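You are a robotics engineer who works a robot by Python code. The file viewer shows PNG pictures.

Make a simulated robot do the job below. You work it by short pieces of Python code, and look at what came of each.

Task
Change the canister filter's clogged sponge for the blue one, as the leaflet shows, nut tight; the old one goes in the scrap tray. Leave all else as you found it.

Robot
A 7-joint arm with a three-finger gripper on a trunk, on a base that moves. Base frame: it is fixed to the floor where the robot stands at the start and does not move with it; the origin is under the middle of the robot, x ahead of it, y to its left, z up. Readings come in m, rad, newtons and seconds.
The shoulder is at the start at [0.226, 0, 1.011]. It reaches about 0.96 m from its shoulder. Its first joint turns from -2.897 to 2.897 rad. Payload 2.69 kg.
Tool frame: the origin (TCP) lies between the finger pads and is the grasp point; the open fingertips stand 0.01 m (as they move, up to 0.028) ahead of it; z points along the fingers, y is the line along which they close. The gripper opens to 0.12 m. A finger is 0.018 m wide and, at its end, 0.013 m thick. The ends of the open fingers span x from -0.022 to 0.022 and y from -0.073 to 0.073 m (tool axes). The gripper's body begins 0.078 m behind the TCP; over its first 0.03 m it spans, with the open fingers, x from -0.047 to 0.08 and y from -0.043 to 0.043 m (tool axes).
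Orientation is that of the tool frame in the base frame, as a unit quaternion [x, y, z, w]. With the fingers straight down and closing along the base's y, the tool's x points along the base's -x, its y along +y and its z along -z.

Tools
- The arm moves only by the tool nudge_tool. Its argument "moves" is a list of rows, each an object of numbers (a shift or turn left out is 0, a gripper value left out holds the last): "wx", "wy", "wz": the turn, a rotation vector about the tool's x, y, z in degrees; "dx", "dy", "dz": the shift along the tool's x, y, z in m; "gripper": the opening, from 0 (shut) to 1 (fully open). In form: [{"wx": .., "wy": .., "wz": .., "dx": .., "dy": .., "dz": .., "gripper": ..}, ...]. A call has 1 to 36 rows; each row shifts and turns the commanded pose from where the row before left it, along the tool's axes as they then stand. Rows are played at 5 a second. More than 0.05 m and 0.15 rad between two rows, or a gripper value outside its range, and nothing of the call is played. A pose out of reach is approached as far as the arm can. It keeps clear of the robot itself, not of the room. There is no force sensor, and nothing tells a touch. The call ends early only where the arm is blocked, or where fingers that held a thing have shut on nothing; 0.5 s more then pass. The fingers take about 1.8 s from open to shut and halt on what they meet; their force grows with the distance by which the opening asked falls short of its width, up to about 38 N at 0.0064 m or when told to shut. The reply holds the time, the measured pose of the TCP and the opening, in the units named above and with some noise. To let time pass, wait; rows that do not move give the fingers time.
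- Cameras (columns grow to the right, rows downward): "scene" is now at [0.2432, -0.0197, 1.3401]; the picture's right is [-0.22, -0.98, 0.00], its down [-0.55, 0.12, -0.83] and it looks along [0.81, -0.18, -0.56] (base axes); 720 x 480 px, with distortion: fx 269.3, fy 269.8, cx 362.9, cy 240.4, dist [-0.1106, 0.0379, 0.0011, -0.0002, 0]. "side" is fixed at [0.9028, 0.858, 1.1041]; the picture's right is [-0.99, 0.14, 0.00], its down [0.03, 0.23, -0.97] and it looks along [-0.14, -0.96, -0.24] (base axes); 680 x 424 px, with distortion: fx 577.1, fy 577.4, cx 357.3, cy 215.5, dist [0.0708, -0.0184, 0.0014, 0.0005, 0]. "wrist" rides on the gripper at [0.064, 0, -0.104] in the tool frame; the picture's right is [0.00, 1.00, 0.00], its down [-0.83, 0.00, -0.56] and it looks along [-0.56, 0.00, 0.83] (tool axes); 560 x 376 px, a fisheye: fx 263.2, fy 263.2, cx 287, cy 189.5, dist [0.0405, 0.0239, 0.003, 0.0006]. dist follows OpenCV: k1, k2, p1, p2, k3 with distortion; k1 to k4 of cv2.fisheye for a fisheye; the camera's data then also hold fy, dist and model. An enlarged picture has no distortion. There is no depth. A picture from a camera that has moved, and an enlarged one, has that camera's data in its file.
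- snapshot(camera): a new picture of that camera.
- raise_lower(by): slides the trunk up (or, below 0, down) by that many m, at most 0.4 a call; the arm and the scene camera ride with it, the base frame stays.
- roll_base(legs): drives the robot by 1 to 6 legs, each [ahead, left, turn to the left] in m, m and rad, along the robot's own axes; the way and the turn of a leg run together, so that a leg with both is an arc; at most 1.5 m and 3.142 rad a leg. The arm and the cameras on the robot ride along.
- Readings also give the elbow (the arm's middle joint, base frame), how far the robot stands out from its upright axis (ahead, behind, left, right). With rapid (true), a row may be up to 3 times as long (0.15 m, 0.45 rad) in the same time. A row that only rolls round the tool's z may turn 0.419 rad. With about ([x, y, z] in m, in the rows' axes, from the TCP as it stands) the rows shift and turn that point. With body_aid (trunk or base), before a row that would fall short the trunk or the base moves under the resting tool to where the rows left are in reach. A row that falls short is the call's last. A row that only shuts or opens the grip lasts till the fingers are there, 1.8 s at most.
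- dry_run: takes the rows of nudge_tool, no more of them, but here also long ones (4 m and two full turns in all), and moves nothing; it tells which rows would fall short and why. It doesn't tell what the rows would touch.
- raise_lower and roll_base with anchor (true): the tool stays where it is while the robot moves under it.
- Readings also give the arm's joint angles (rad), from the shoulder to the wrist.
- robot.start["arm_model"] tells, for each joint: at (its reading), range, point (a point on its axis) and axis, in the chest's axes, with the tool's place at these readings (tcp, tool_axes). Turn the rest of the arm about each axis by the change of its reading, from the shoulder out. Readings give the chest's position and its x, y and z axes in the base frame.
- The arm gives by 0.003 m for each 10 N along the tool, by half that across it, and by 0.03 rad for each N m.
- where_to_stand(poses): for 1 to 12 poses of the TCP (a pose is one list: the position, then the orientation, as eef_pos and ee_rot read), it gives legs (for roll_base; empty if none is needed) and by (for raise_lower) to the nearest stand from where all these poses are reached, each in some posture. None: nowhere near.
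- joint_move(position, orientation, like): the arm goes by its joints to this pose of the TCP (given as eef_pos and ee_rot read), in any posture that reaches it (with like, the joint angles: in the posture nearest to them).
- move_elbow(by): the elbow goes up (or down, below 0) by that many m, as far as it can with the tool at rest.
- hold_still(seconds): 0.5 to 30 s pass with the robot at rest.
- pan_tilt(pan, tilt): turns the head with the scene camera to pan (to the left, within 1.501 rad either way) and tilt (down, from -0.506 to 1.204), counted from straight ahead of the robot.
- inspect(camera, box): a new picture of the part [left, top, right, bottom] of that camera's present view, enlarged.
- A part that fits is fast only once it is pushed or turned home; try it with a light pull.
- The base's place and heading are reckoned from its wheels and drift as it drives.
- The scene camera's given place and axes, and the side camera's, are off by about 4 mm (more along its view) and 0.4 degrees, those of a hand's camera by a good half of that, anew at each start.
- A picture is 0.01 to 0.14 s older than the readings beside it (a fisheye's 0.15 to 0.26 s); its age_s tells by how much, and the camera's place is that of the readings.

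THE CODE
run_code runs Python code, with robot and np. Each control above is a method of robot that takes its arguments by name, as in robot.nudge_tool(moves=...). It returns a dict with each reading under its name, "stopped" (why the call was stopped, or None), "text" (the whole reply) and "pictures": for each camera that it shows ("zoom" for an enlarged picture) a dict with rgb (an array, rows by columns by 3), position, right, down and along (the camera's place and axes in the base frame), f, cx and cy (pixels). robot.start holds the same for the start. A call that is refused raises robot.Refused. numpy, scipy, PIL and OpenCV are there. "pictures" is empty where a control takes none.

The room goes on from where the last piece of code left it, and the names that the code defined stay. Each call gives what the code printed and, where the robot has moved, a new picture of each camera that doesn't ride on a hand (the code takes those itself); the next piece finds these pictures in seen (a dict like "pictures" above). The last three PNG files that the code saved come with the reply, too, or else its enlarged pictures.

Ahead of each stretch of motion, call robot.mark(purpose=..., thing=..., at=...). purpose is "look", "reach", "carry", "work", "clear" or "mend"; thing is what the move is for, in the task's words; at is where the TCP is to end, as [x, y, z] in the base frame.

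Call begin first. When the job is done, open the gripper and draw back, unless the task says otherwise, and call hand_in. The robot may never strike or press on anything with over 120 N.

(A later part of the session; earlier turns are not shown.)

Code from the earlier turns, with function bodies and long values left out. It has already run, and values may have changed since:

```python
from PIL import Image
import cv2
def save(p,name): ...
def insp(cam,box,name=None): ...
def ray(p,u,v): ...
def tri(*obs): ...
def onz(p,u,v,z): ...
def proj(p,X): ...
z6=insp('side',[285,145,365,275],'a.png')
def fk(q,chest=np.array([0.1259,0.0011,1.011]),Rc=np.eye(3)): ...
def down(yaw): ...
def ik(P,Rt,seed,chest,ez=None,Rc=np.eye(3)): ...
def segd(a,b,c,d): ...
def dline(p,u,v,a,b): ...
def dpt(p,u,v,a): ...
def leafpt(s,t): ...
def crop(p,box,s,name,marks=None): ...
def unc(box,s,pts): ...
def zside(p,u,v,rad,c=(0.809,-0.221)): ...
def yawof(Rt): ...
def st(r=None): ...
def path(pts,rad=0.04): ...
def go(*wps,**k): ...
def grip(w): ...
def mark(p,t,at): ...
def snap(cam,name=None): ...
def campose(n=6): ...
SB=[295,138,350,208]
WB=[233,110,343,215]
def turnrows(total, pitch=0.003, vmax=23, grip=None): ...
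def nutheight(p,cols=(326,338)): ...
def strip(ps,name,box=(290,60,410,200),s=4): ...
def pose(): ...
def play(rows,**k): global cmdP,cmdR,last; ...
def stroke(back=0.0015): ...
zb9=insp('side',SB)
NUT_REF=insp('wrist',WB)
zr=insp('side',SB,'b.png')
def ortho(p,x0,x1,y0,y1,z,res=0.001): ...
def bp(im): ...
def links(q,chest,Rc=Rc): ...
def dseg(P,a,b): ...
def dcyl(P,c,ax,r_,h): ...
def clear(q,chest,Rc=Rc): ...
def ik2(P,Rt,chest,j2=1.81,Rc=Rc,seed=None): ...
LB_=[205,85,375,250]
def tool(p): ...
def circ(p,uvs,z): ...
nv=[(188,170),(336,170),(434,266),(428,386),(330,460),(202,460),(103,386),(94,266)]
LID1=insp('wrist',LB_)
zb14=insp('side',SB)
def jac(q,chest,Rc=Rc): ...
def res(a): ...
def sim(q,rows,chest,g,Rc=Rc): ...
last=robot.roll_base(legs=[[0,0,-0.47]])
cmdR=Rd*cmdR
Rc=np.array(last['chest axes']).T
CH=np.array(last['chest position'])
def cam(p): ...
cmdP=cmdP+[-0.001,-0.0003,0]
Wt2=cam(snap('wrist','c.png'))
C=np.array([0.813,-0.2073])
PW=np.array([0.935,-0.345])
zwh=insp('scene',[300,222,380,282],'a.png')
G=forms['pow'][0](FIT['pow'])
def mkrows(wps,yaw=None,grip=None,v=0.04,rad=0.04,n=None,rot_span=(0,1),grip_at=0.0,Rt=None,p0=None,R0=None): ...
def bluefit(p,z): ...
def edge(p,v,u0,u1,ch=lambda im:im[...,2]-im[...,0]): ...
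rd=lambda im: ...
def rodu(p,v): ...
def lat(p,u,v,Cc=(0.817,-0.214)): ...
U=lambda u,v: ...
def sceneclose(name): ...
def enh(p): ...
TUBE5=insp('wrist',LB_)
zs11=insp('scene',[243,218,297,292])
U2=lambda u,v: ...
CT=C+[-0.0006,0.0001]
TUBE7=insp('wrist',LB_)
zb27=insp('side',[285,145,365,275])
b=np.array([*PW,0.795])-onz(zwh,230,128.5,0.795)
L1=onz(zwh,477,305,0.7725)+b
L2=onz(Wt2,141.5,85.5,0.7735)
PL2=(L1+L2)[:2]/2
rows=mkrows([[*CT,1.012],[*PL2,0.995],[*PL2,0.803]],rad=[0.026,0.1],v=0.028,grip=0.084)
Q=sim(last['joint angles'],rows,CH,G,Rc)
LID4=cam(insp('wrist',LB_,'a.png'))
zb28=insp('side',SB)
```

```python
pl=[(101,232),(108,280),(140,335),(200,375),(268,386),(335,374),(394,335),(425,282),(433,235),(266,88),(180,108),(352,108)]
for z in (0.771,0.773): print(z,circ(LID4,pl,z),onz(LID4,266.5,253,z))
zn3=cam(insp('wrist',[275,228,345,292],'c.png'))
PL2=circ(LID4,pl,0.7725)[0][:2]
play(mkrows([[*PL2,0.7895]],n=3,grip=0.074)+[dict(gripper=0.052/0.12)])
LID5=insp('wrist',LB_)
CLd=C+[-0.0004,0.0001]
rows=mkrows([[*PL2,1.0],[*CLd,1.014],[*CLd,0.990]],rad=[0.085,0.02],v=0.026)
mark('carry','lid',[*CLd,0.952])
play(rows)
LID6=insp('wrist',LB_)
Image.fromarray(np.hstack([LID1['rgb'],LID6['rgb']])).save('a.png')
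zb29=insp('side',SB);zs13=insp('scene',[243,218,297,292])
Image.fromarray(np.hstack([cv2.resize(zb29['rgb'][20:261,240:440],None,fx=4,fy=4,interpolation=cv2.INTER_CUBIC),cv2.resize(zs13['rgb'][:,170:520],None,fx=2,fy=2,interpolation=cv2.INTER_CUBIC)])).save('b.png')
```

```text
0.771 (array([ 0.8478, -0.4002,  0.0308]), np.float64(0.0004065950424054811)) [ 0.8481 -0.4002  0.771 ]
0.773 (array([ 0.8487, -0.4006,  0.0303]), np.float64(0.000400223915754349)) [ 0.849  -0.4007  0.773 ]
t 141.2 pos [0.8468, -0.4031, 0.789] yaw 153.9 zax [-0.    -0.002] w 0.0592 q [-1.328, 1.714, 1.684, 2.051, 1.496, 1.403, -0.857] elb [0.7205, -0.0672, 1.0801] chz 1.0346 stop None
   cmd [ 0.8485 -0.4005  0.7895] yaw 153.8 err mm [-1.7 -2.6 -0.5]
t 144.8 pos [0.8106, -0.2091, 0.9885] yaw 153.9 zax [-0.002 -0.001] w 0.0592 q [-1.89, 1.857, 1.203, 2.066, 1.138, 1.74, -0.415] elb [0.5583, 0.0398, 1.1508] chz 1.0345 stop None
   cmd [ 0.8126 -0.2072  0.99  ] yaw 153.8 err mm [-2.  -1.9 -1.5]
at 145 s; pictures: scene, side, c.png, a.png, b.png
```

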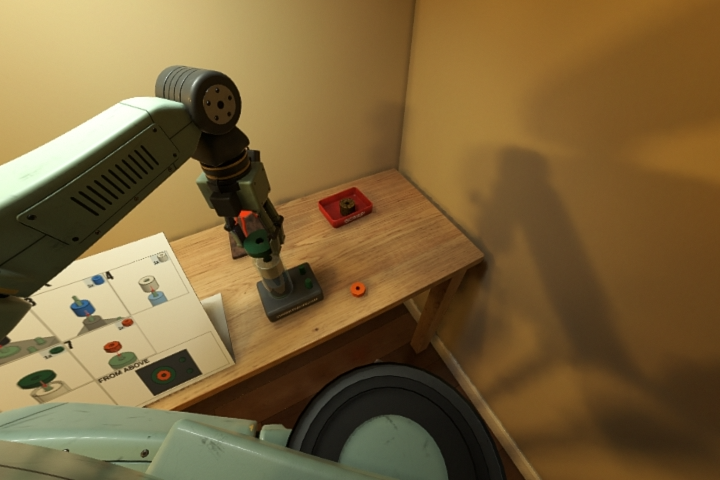

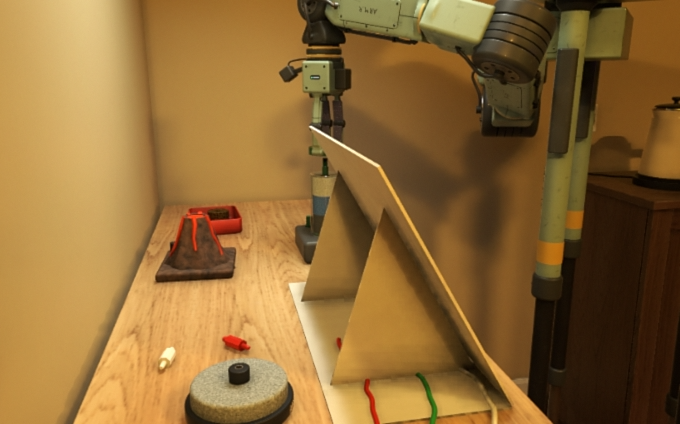

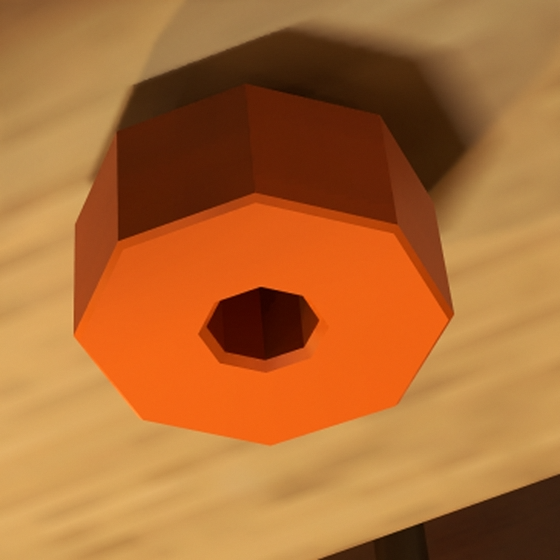

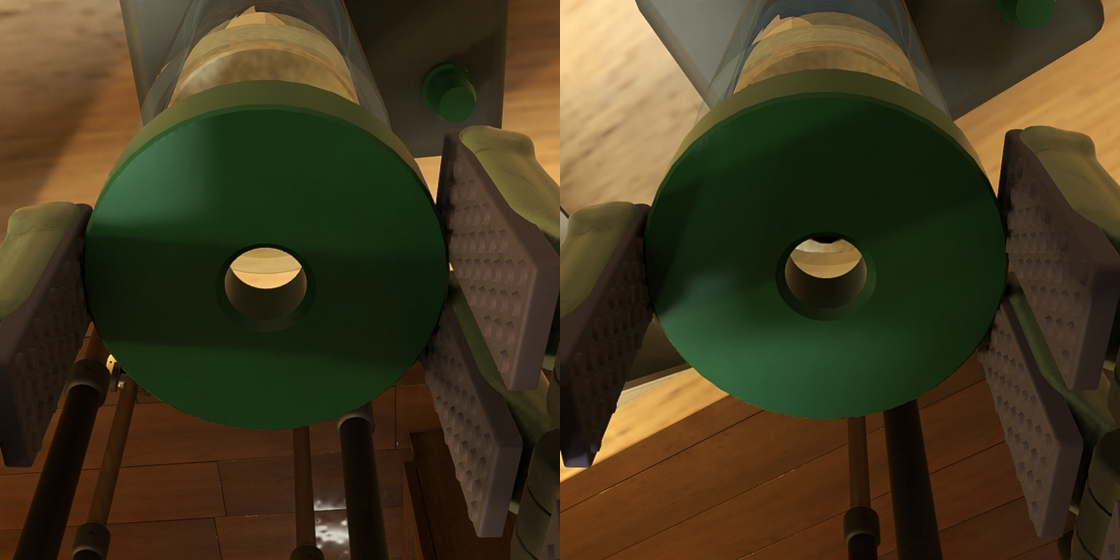

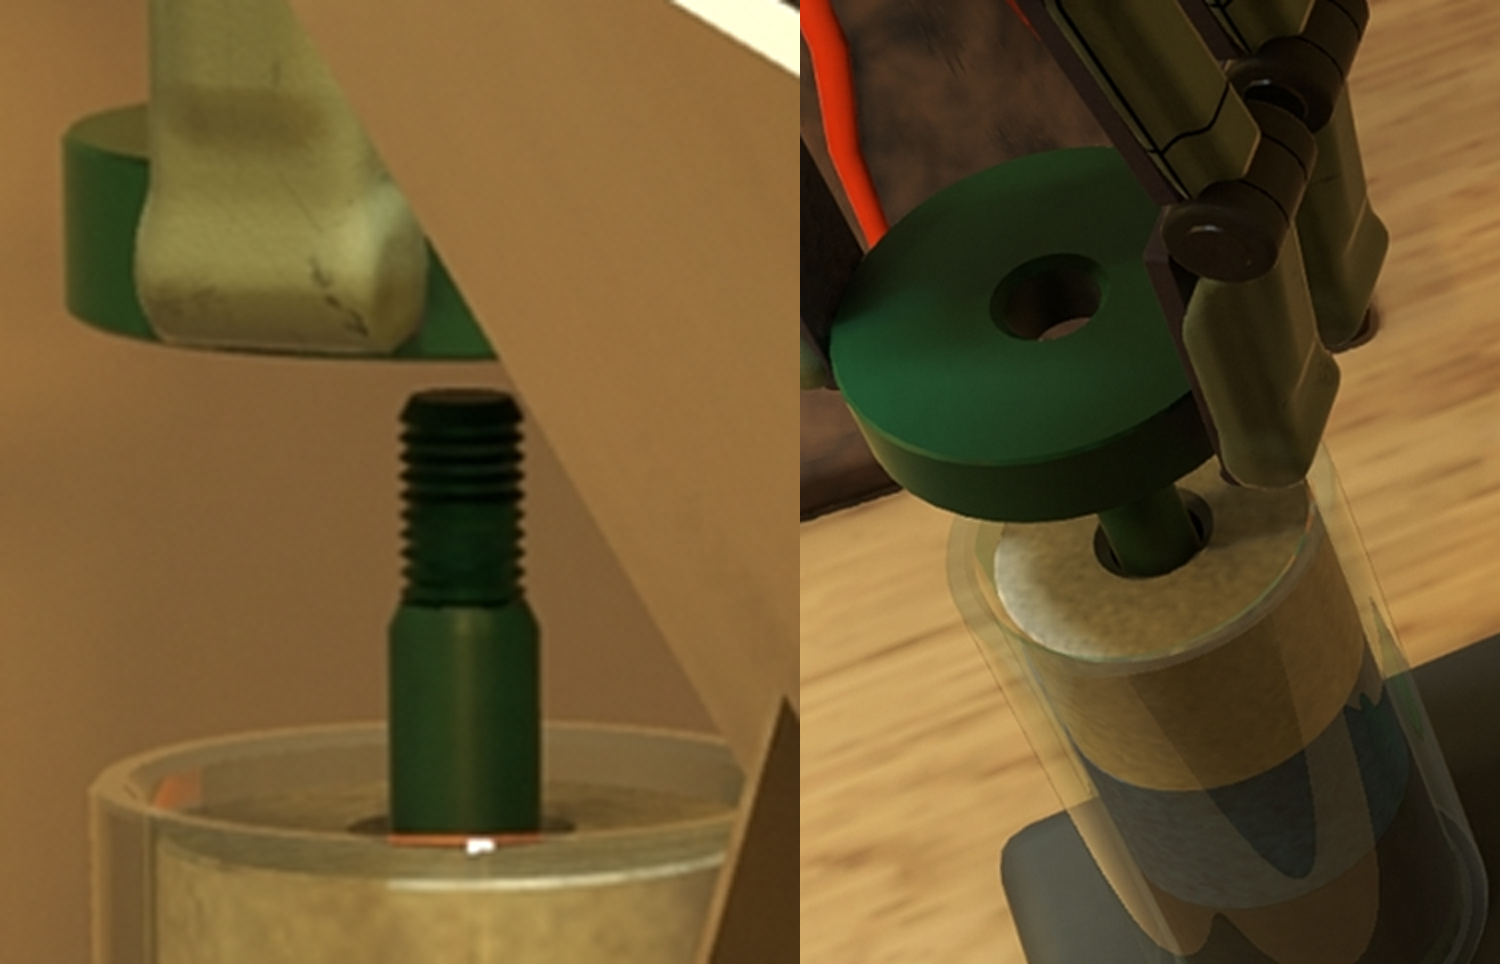

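```python
U3=lambda u,v:unc([170,0],2,[(u-800,v)])[0]
l=lat(zs13,*U3(1049,297));lr=(lat(zs13,*U3(1108,535))+lat(zs13,*U3(1181,505)))/2;print(l,lr)
assert abs(l-lr)<2.5
CLd=cmdP[:2]+[-0.0005,-(l-lr)/1000*0.7]
go([*CLd,0.986],[*CLd,0.951],v=0.007,rad=0.002)
LID7=insp('wrist',LB_,'a.png')
zb30=insp('side',SB);strip([zr,zb30],'b.png',box=(230,80,450,300),s=3)
P=np.array([onz(zn3,u,v,0.7785) for u,v in [(254,193),(398,225),(454,316),(398,404),(271,445),(142,419),(74,334),(118,240)]]);c=P.mean(0)
print(c,np.linalg.norm(P-c,axis=1),(np.degrees(np.arctan2(*(P-c)[:,[1,0]].T))%45))
```

```text
1.332931158302182 1.7378754644018575
t 146.2 pos [0.8124, -0.2088, 0.9521] yaw 153.9 zax [-0.004 -0.001] w 0.0592 q [-1.892, 1.815, 1.272, 2.112, 1.203, 1.691, -0.429] elb [0.5608, 0.0457, 1.1333] chz 1.0347 stop None
   cmd [ 0.8121 -0.2069  0.951 ] yaw 153.8 err mm [ 0.3 -1.9  1.1]
[ 0.7614 -0.3764  0.7785] [0.0184 0.0184 0.0183 0.0184 0.0184 0.0183 0.0184 0.0186] [24.2169 23.7407 23.0747 23.5701 23.8998 24.7139 22.7584 23.454 ]
at 146 s; pictures: scene, side, a.png, b.png
```

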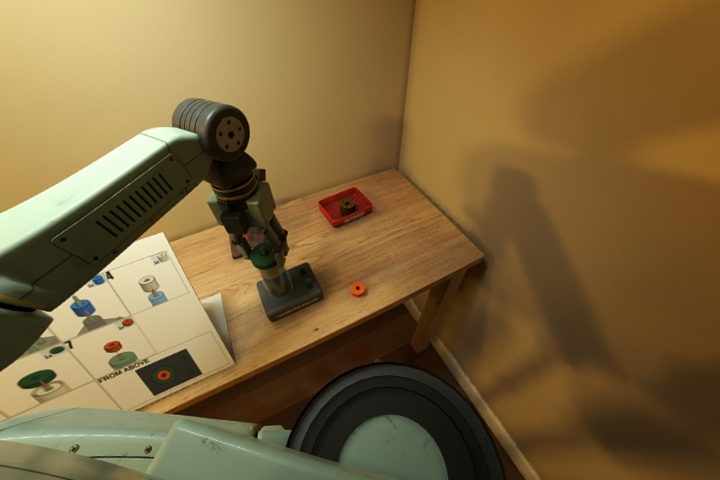

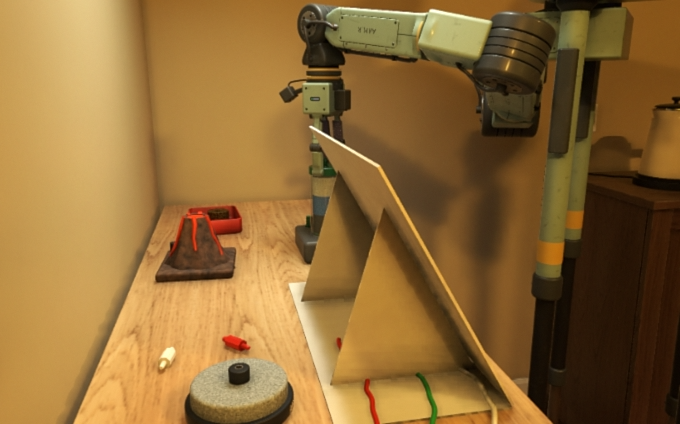

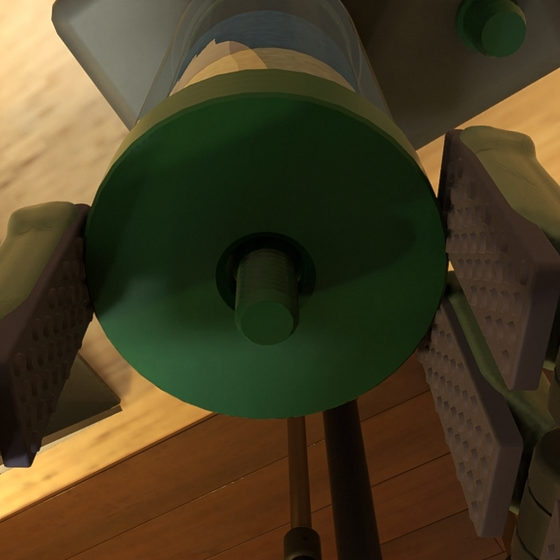

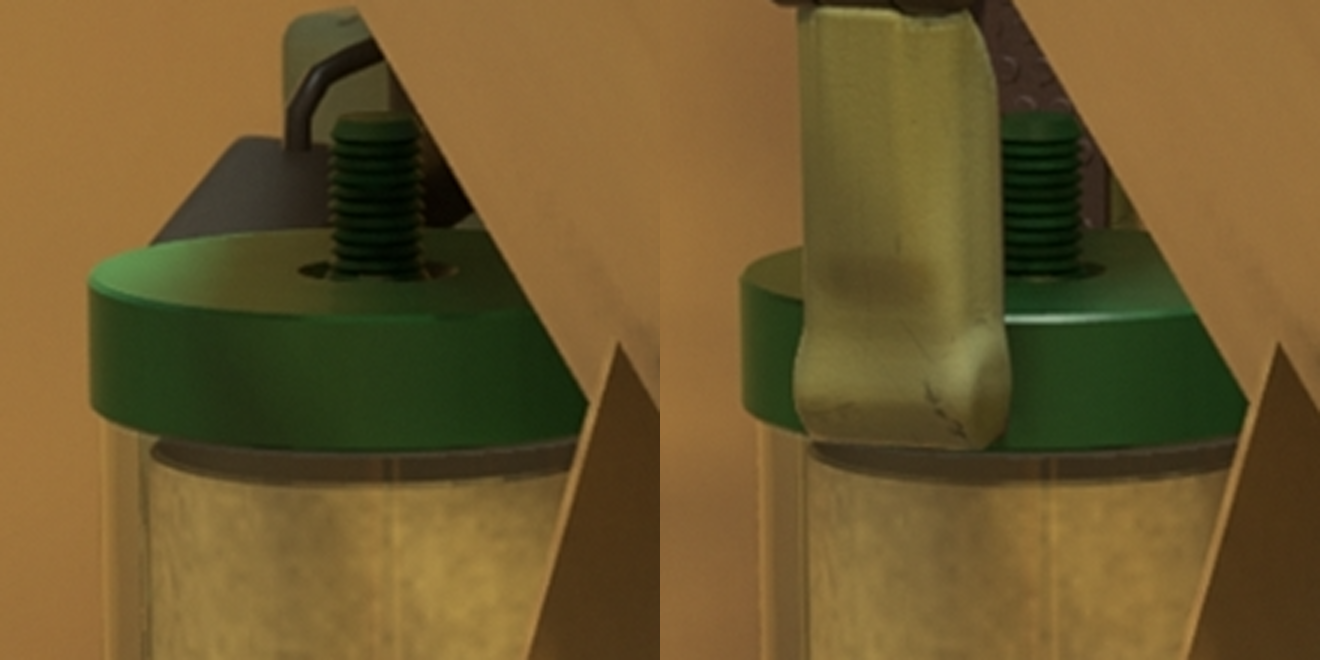

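```python
mark('clear','lid',cmdP)
grip(0.078)
PN2=np.array([0.7614,-0.3764])
rows=mkrows([[*CLd,1.008],[*PN2,0.995],[*PN2,0.808]],yaw=226.2,rad=[0.024,0.085],v=0.026,grip=0.056,grip_at=0.3,rot_span=(0.1,0.8))
Q=sim(last['joint angles'],rows,CH,G,Rc);print(len(rows),Q[-1].round(2),np.array([clear(q,CH,Rc).min() for q in Q]).min())
d=robot.dry_run(moves=rows+[dict(dz=0.018)])['text'];print(d);assert d.startswith('every')
mark('reach','nut',[*PN2,0.791])
play(rows+[dict(dz=0.0005)]);print(clear(last['joint angles'],CH,Rc))
zn4=cam(insp('wrist',WB,'a.png'))
zb31=insp('side',SB);strip([zr,zb31],'b.png',box=(230,80,450,300),s=3)
```

```text
t 147.0 pos [0.8112, -0.2093, 0.9494] yaw 153.9 zax [-0.004 -0.001] w 0.0779 q [-1.894, 1.813, 1.276, 2.115, 1.208, 1.688, -0.429] elb [0.561, 0.0461, 1.1281] chz 1.0345 stop None
   cmd [ 0.8121 -0.2069  0.951 ] yaw 153.8 err mm [-0.9 -2.4 -1.6]
17 [-1.47  1.83  1.66  2.34  1.44  1.33 -2.26] 0.10923962717259295
every row is in reach
t 150.8 pos [0.7605, -0.3799, 0.8083] yaw -133.9 zax [-0.001  0.002] w 0.0559 q [-1.471, 1.84, 1.655, 2.346, 1.431, 1.326, -2.255] elb [0.6839, -0.0389, 1.1286] chz 1.0328 stop None
   cmd [ 0.7614 -0.3764  0.8075] yaw -133.8 err mm [-0.9 -3.5  0.8]
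[0.1831 0.1181 0.111 ]
at 151 s; pictures: scene, side, a.png, b.png
```

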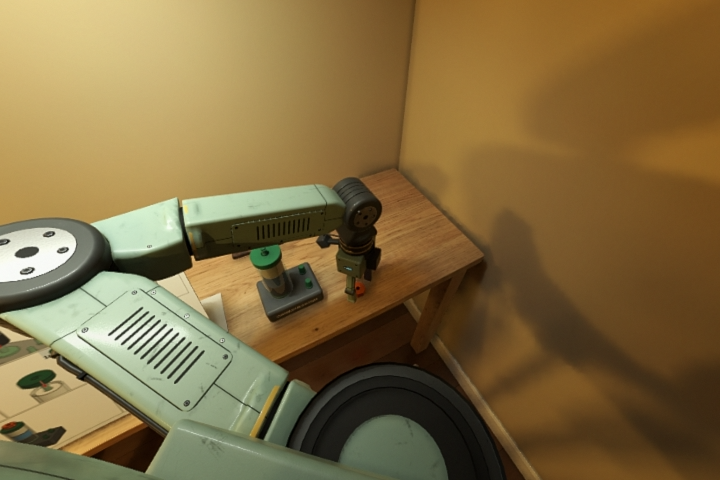

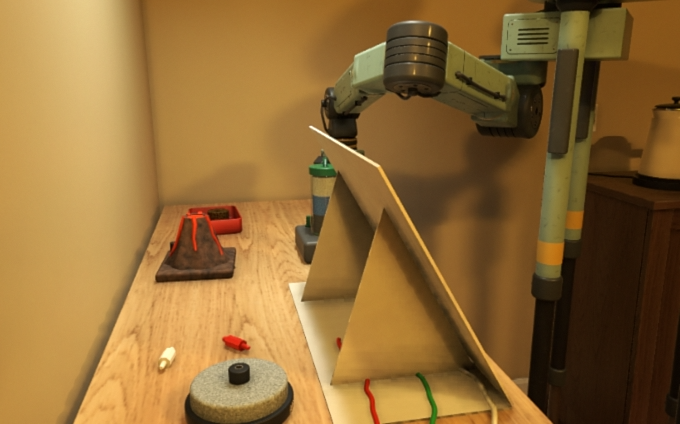

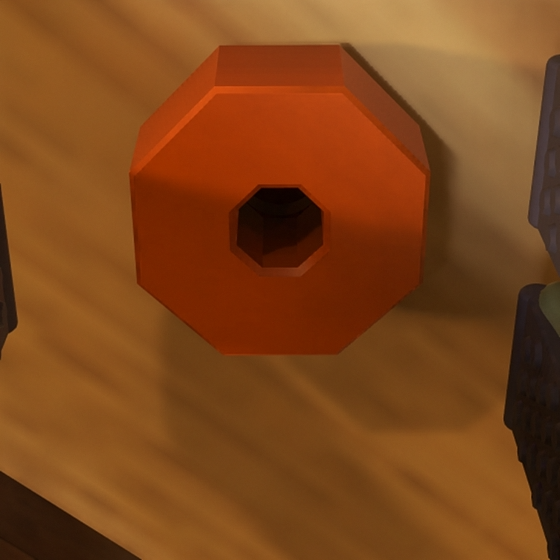

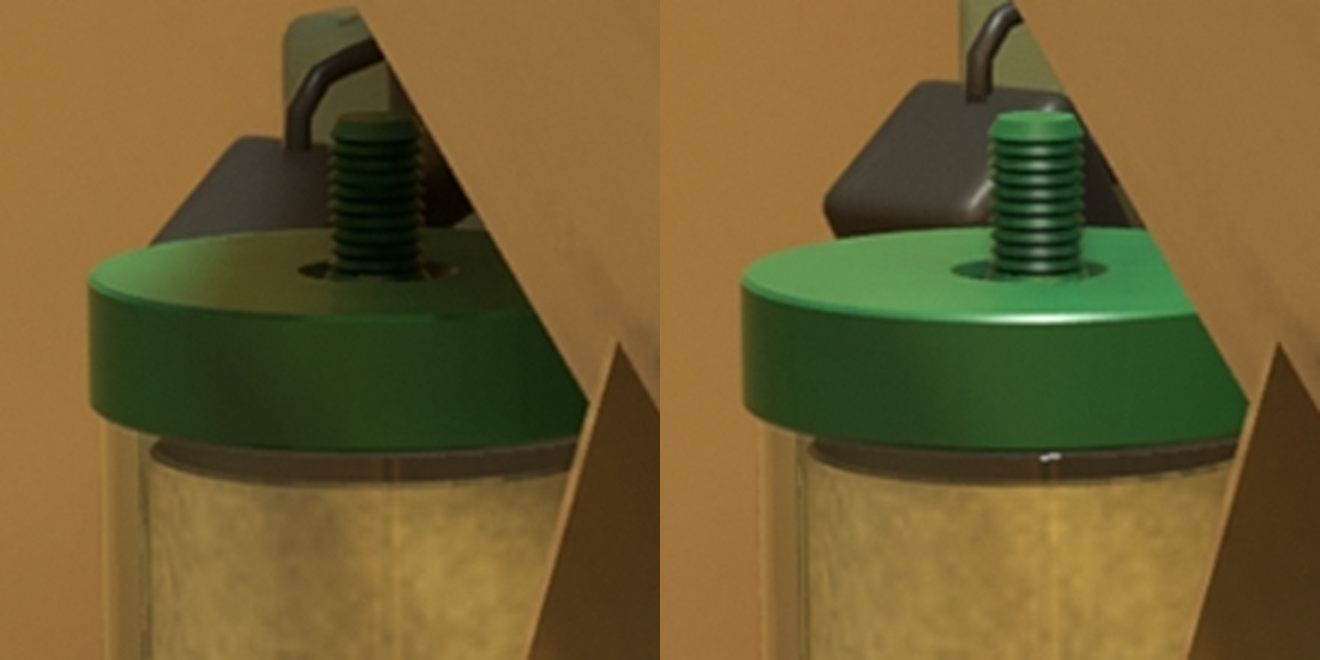

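```python
from scipy.optimize import brentq
def nutfit(p,uv,r0=0.0184):
    t=tool(p);z=brentq(lambda z:circ(t,uv,z)[0][2]-r0,-0.02,0.08);return np.r_[circ(t,uv,z)[0][:2],z]
ref=nutfit(NUT_REF,nv)
now=nutfit(zn4,[(215,86),(344,86),(431,174),(425,282),(339,354),(222,354),(136,282),(130,174)])
print(ref,now)
T=cmdP+cmdR.apply(now-ref);print(T)
T[2]=max(T[2],0.7895)
play(mkrows([T],n=3,grip=0.046)+[dict(gripper=0),dict(dz=0.0)])
zn5=insp('wrist',WB)
Image.fromarray(np.hstack([NUT_REF['rgb'],zn5['rgb']])).save('a.png')
```

```text
[-0.0001 -0.0001  0.0116] [0.0006 0.0016 0.033 ]
[ 0.7632 -0.377   0.7861]
t 152.7 pos [0.7616, -0.3802, 0.7906] yaw -133.9 zax [-0.001  0.002] w 0.0333 q [-1.456, 1.805, 1.702, 2.337, 1.489, 1.316, -2.265] elb [0.6873, -0.0363, 1.1147] chz 1.0349 stop None
   cmd [ 0.7632 -0.377   0.7895] yaw -133.8 err mm [-1.6 -3.2  1.1]
at 153 s; pictures: scene, side, a.png
```

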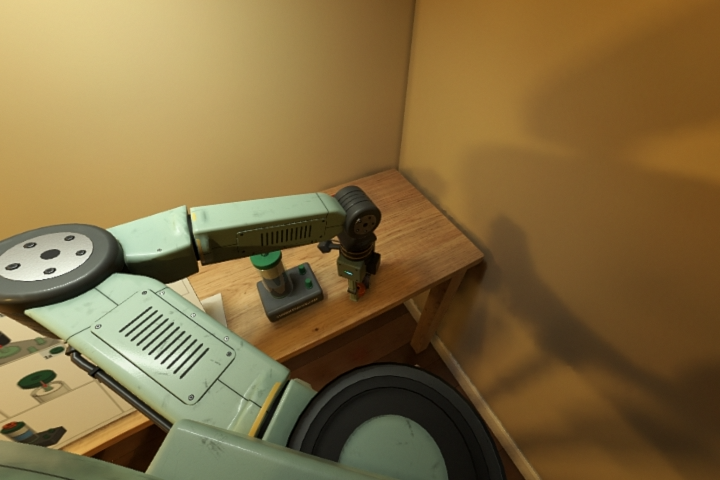

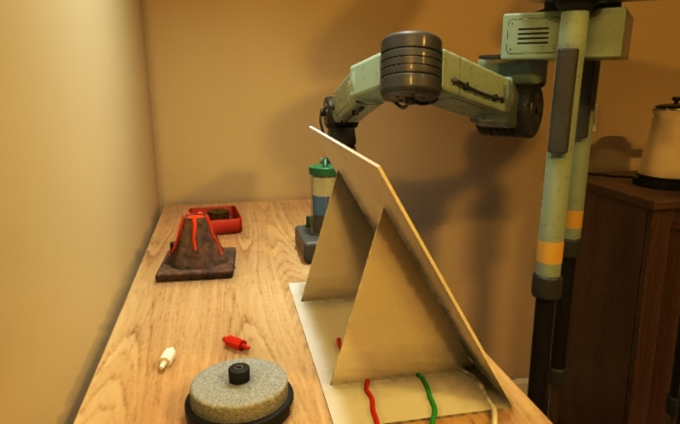

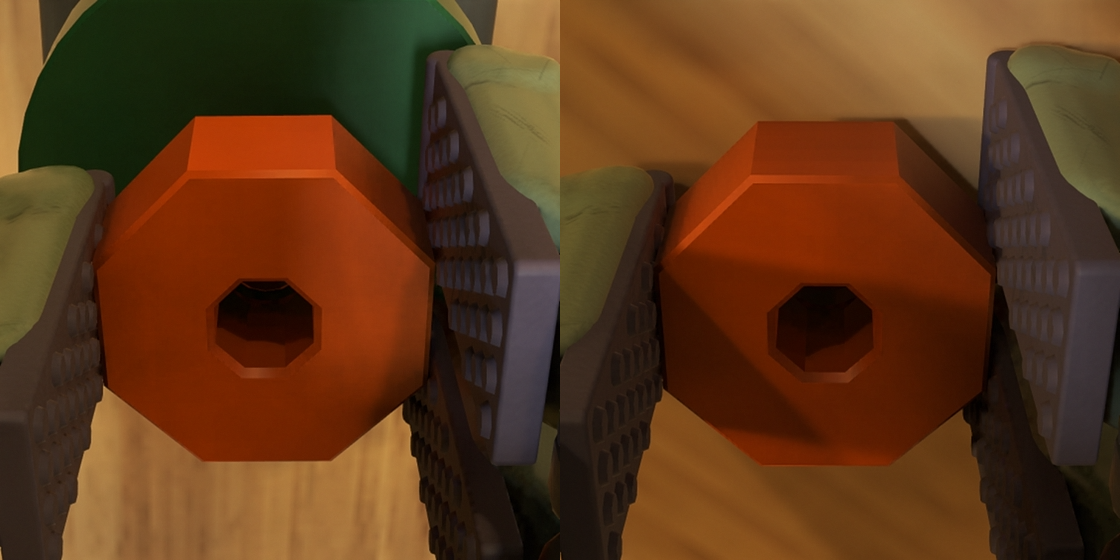

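```python
CN=np.array([0.8124,-0.2066])
rows=mkrows([[*cmdP[:2],1.0],[*CN,1.014],[*CN,0.991]],yaw=288,rad=[0.075,0.02],v=0.025,rot_span=(0.05,0.85))
d=robot.dry_run(moves=rows+[dict(dz=0.015)])['text'];print(len(rows),d);assert d.startswith('every')
mark('carry','nut',[*CN,0.977])
play(rows+[dict(dz=0.0005)])
zn6=insp('wrist',WB)
Image.fromarray(np.hstack([NUT_REF['rgb'],zn6['rgb']])).save('a.png')
zb32=insp('side',SB);zs14=insp('scene',[243,218,297,292])
def duo(zb_,zs_,name):
    g=(255*(zs_['rgb']/255.)**0.65).astype(np.uint8)
    Image.fromarray(np.hstack([cv2.resize(zb_['rgb'][20:261,240:440],None,fx=4,fy=4,interpolation=cv2.INTER_CUBIC),cv2.resize(g[:,170:520],None,fx=2,fy=2,interpolation=cv2.INTER_CUBIC)])).save(name)
duo(zb32,zs14,'b.png');zn7=cam(insp('wrist',LB_,'c.png'))
```

```text
16 every row is in reach
t 156.4 pos [0.8113, -0.2084, 0.9905] yaw -72.0 zax [-0.    -0.007] w 0.0333 q [-1.913, 1.908, 1.227, 2.061, 1.105, 1.691, -2.726] elb [0.5483, 0.0357, 1.1636] chz 1.0348 stop None
   cmd [ 0.8124 -0.2066  0.9905] yaw -72.0 err mm [-1.1 -1.8  0. ]
at 156 s; pictures: scene, side, a.png, b.png, c.png
```

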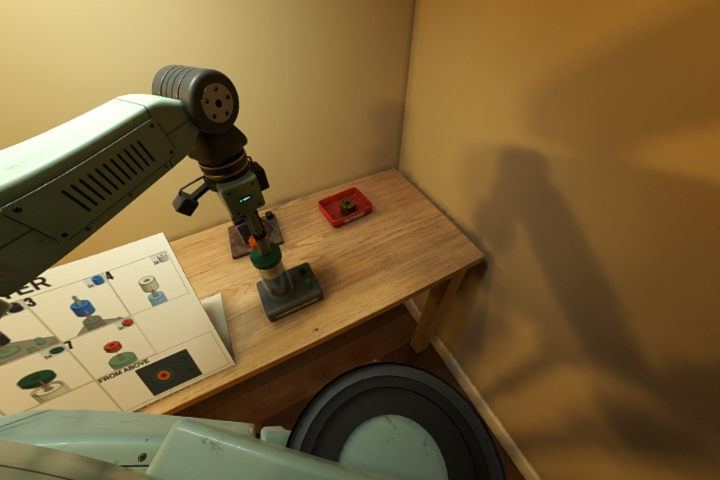

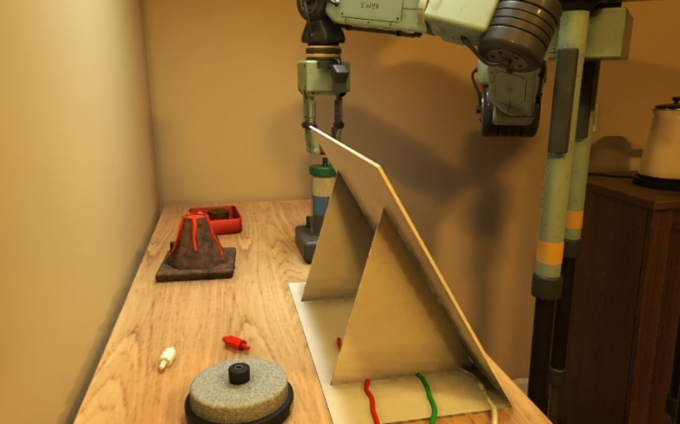

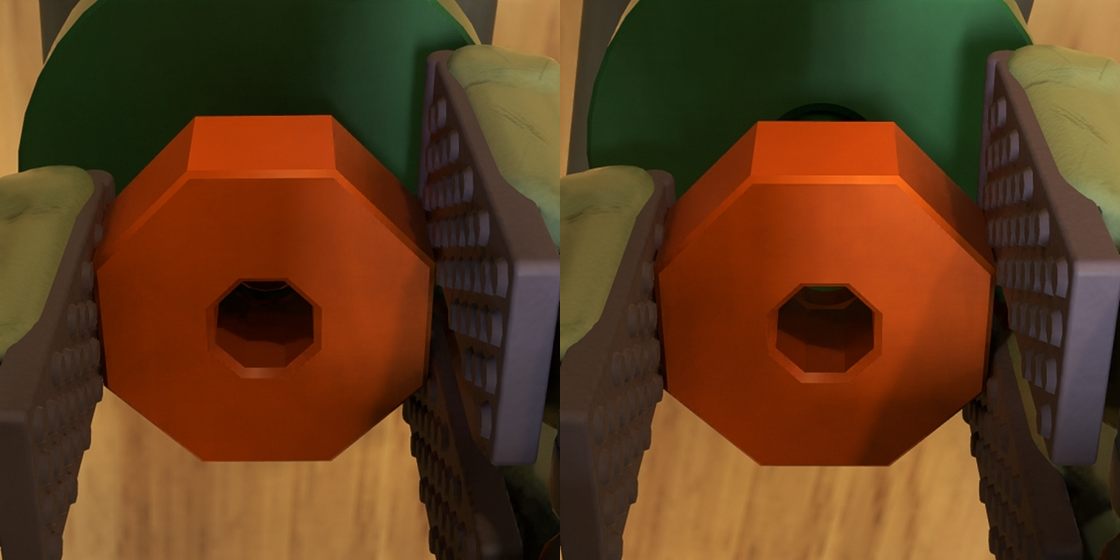

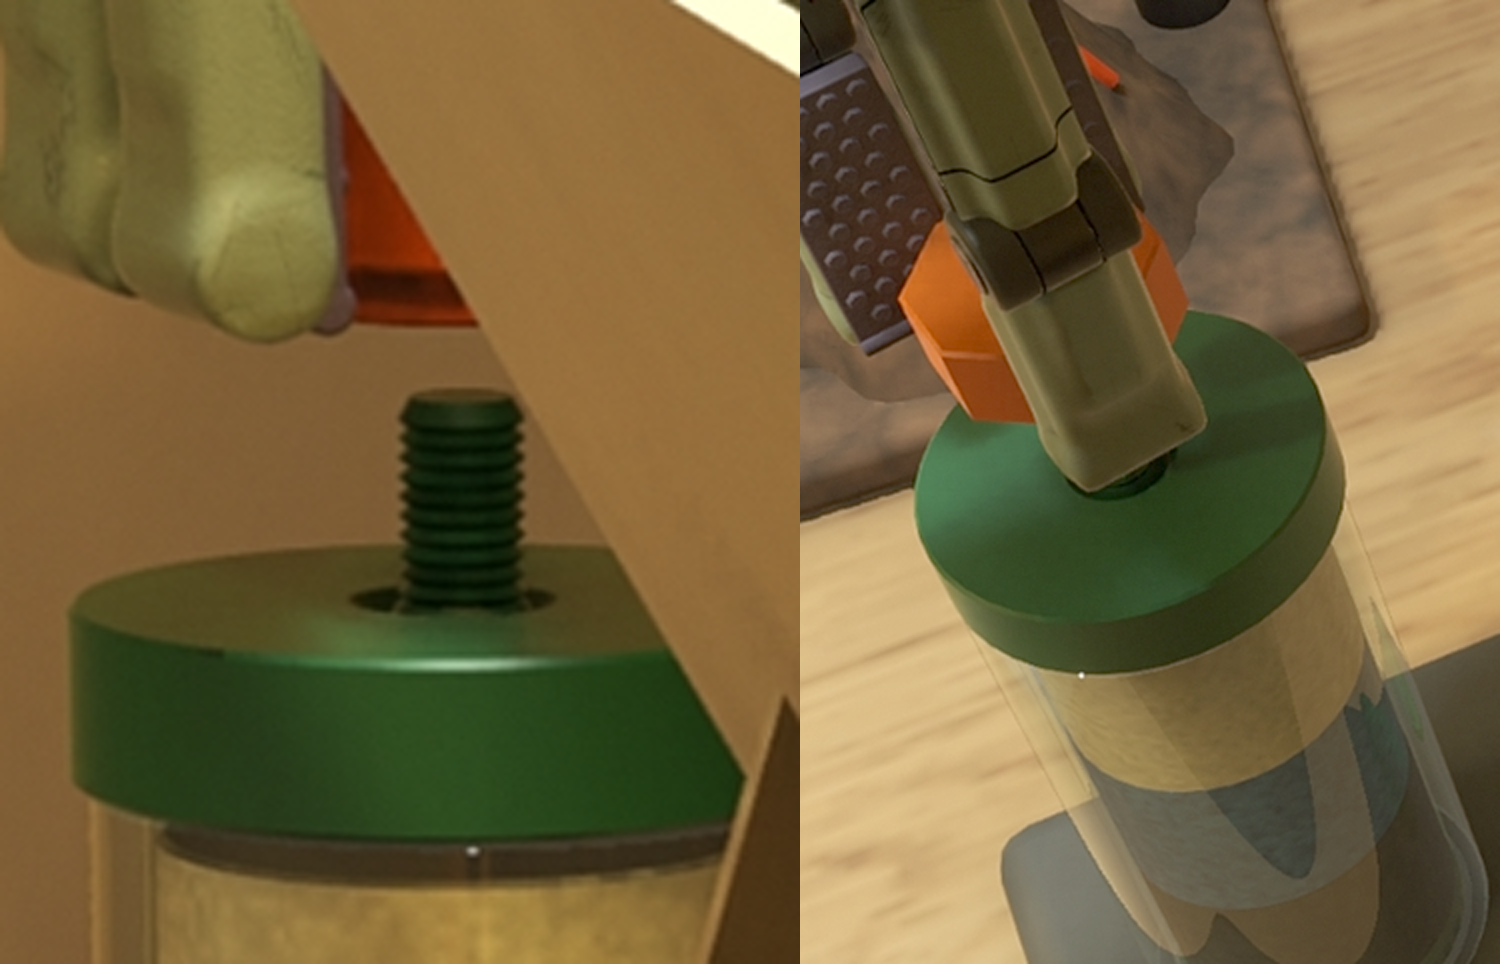

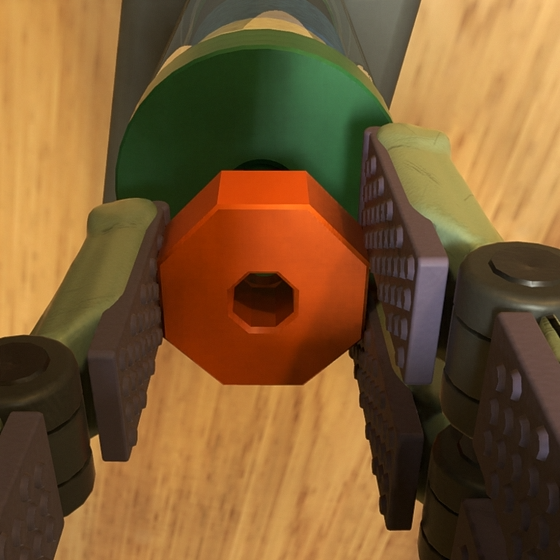

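```python
l=(lat(zs14,*U3(899,298))+lat(zs14,*U3(1190,302)))/2;print(lat(zs14,*U3(899,298)),lat(zs14,*U3(1190,302)),l)
print('lid',circ(zn7,[(116,185),(125,130),(160,84),(210,56),(263,48),(320,58),(365,86),(392,122)],0.936))
assert abs(l-1.5)<2
CN=cmdP[:2]+[-0.0006,-(l-1.5)/1000*0.8]
go([*CN,0.987],[*CN,0.9757],n=6,rad=0.002)
zn8=insp('wrist',WB)
Image.fromarray(np.hstack([zn6['rgb'],zn8['rgb']])).save('a.png')
zb33=insp('side',SB);strip([zb9,zb33],'b.png',box=(250,40,410,240))
```

```text
19.306670312981694 -16.018060147378705 1.6443050828014947
lid (array([ 0.8121, -0.2076,  0.0307]), np.float64(0.00033255838163660095))
t 157.9 pos [0.811, -0.2087, 0.9765] yaw -72.0 zax [ 0.    -0.003] w 0.0333 q [-1.915, 1.895, 1.253, 2.086, 1.129, 1.669, -2.737] elb [0.5537, 0.0387, 1.1581] chz 1.0349 stop None
   cmd [ 0.8118 -0.2067  0.9757] yaw -72.0 err mm [-0.8 -2.   0.8]
at 158 s; pictures: scene, side, a.png, b.png
```

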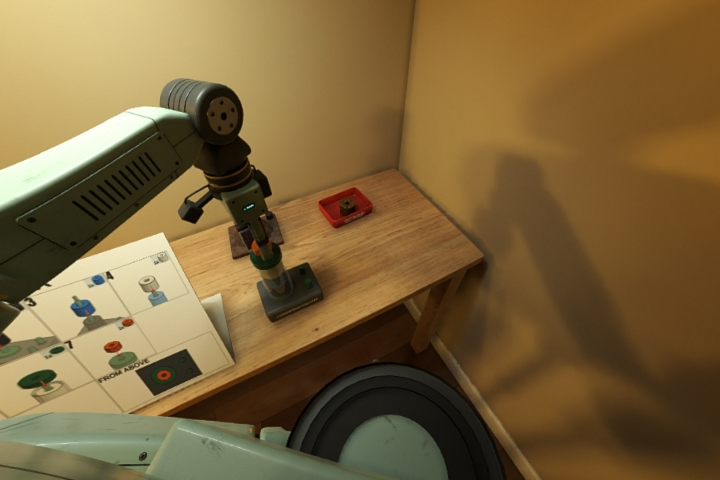

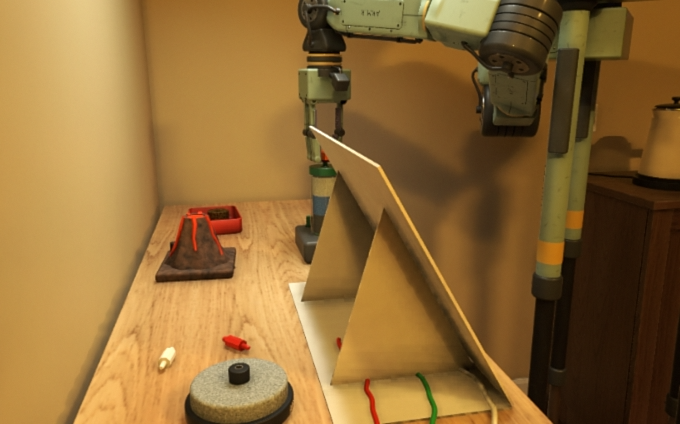

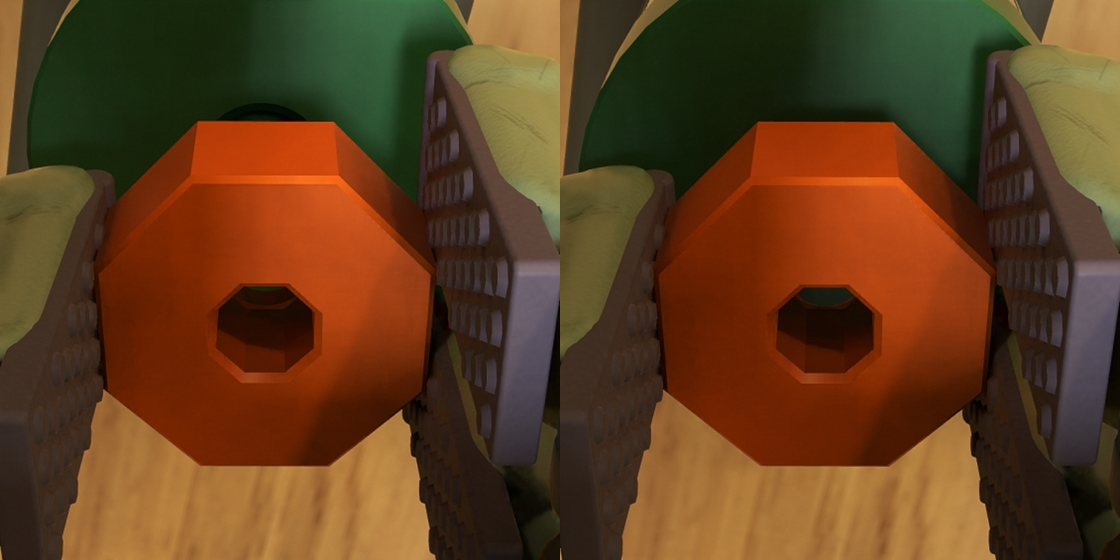

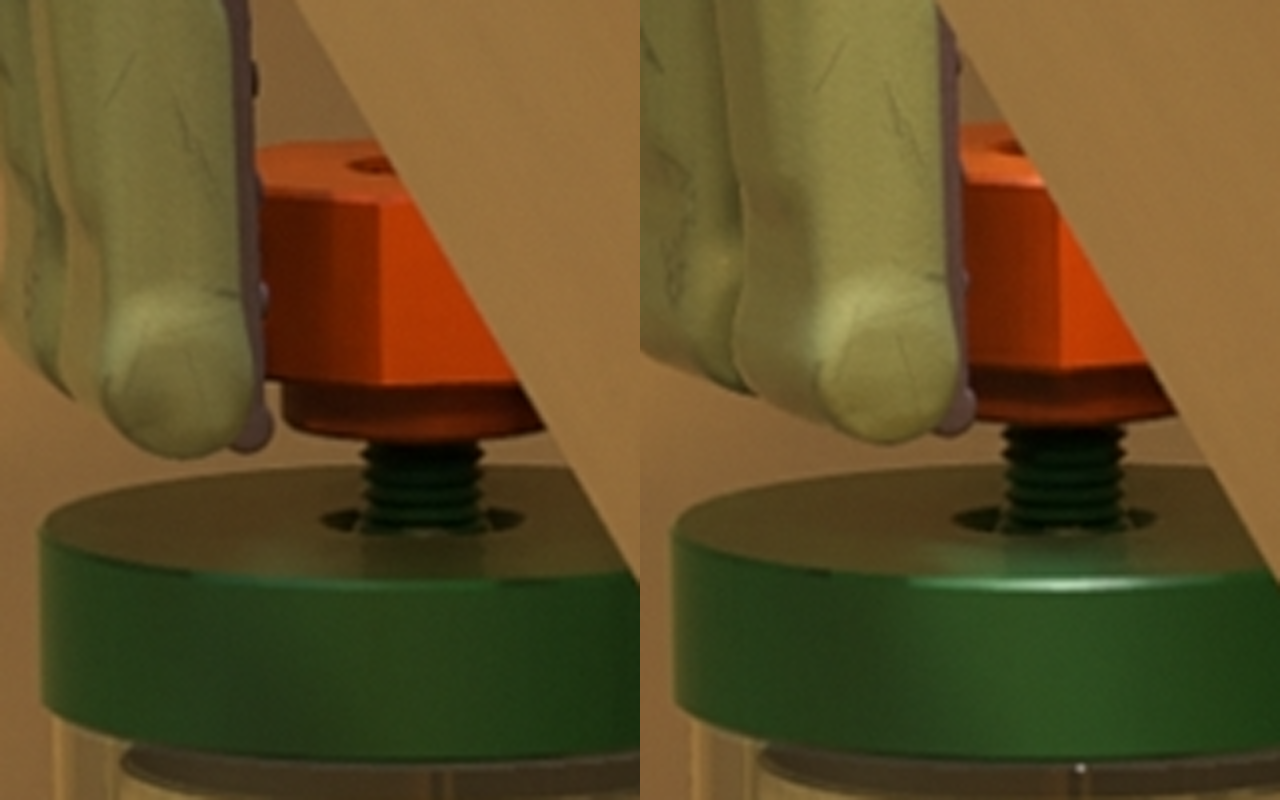

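```python
rows=turnrows(320,vmax=21)
rows[0]['dz']+=0.0005
d=robot.dry_run(moves=rows)['text'];print(len(rows),d);assert d.startswith('every')
mark('work','nut',cmdP-[0,0,0.0032])
play(rows+[dict(dz=0.0)])
zn9=insp('wrist',WB)
Image.fromarray(np.hstack([zn8['rgb'],zn9['rgb']])).save('a.png')
zb34=insp('side',SB);strip([zb33,zb34],'b.png',box=(250,40,410,240))
BB=[250,240,325,325]
zs15=insp('scene',BB,'c.png')
```

```text
17 every row is in reach
t 161.7 pos [0.8098, -0.2091, 0.9723] yaw -32.0 zax [0. 0.] w 0.0333 q [-1.869, 1.78, 1.199, 2.089, 1.197, 1.778, 2.8] elb [0.5704, 0.045, 1.1217] chz 1.0348 stop None
   cmd [ 0.8118 -0.2067  0.9725] yaw -32.0 err mm [-2.  -2.4 -0.2]
at 162 s; pictures: scene, side, a.png, b.png, c.png
```

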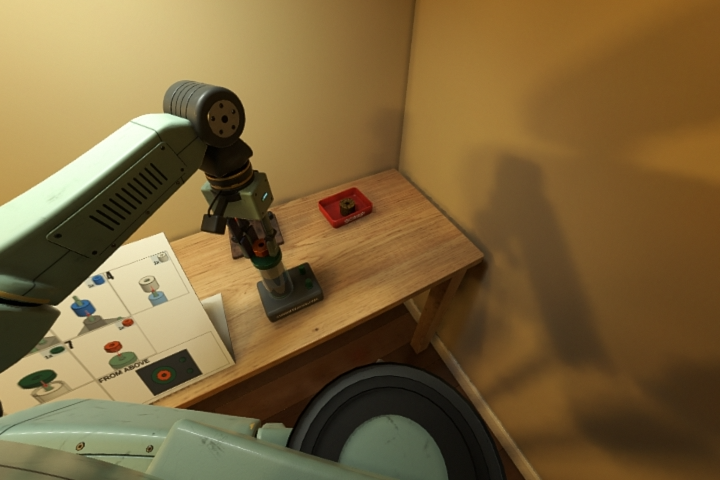

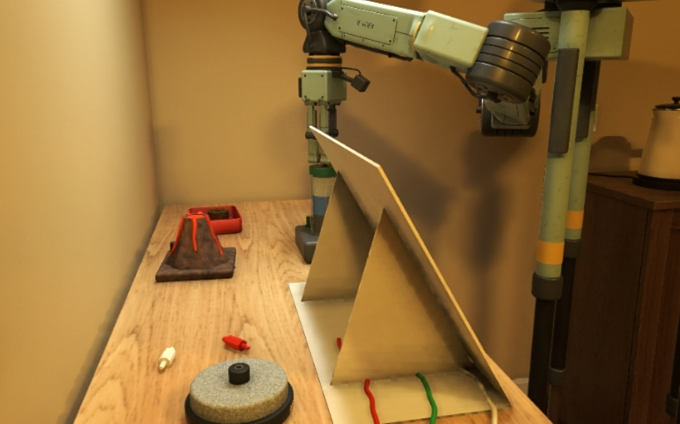

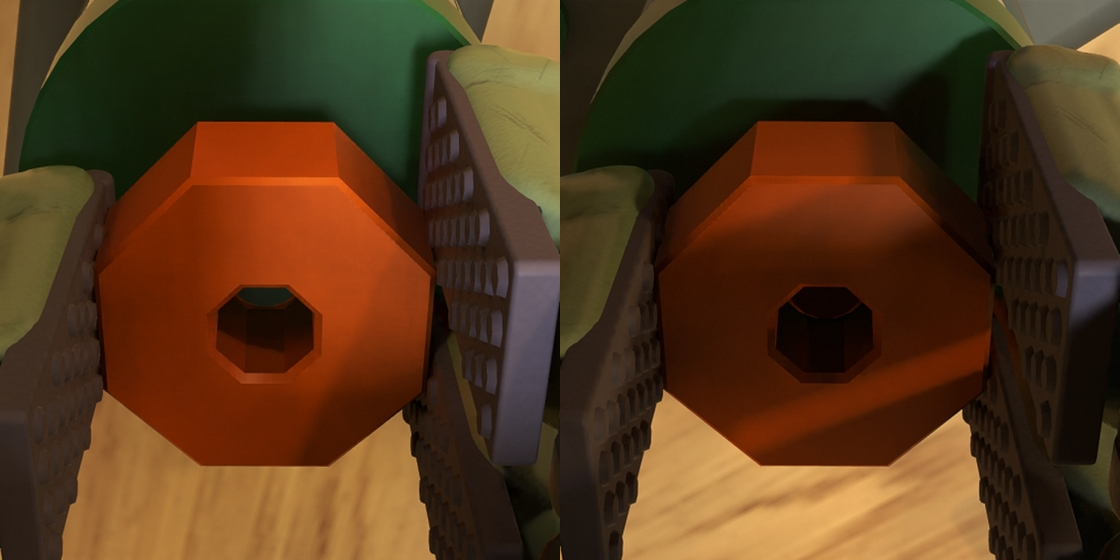

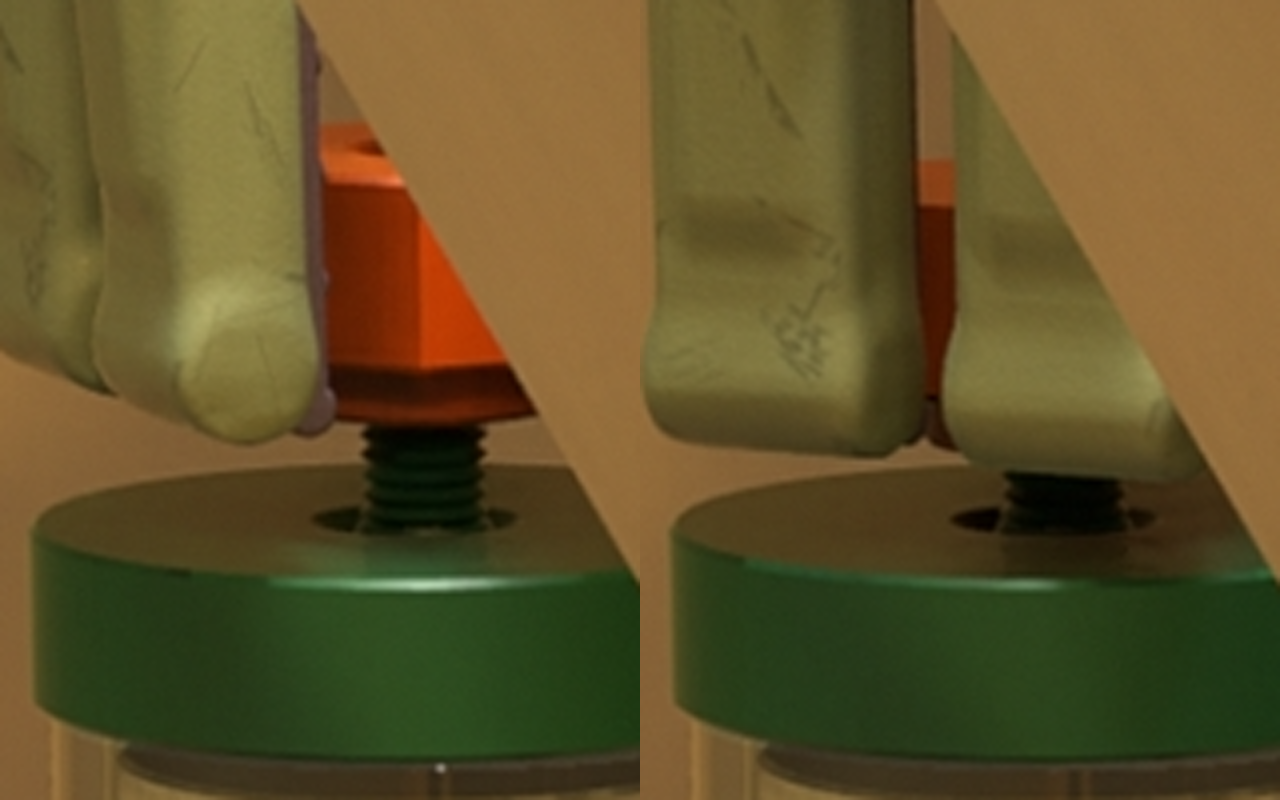

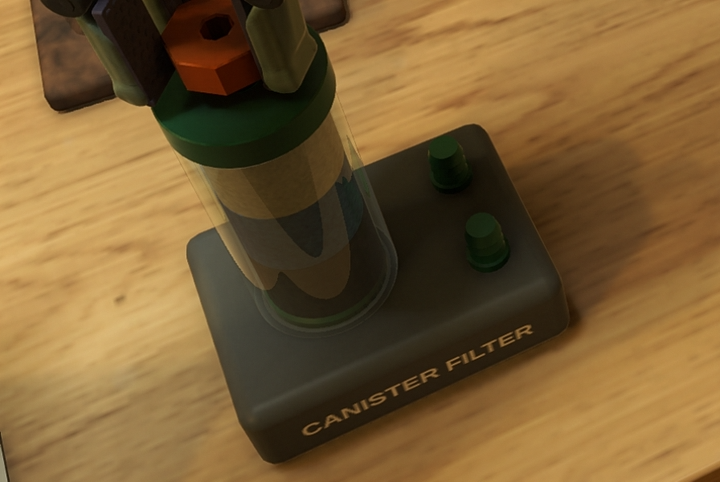

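```python
def tstroke(up,ang=315,back=315):
    mark('work','nut',cmdP+[0,0,up-ang/360*0.003])
    play([dict(gripper=0.046/0.12)]+turnrows(-back,pitch=up*360/back)+[dict(dz=0.0),dict(gripper=0)]+turnrows(ang)+[dict(dz=0.0)])
tstroke(0.0013)
zn10=insp('wrist',WB)
Image.fromarray(np.hstack([zn9['rgb'],zn10['rgb']])).save('a.png')
zb35=insp('side',SB);strip([zb34,zb35],'b.png',box=(250,40,410,240))
zs16=insp('scene',BB,'c.png')
```

```text
t 170.1 pos [0.8103, -0.2095, 0.9699] yaw -32.3 zax [-0.002 -0.001] w 0.0333 q [-1.868, 1.775, 1.204, 2.091, 1.201, 1.775, 2.8] elb [0.5677, 0.0448, 1.1175] chz 1.0348 stop None
   cmd [ 0.8118 -0.2067  0.9712] yaw -32.0 err mm [-1.5 -2.8 -1.3]
at 170 s; pictures: scene, side, a.png, b.png, c.png
```

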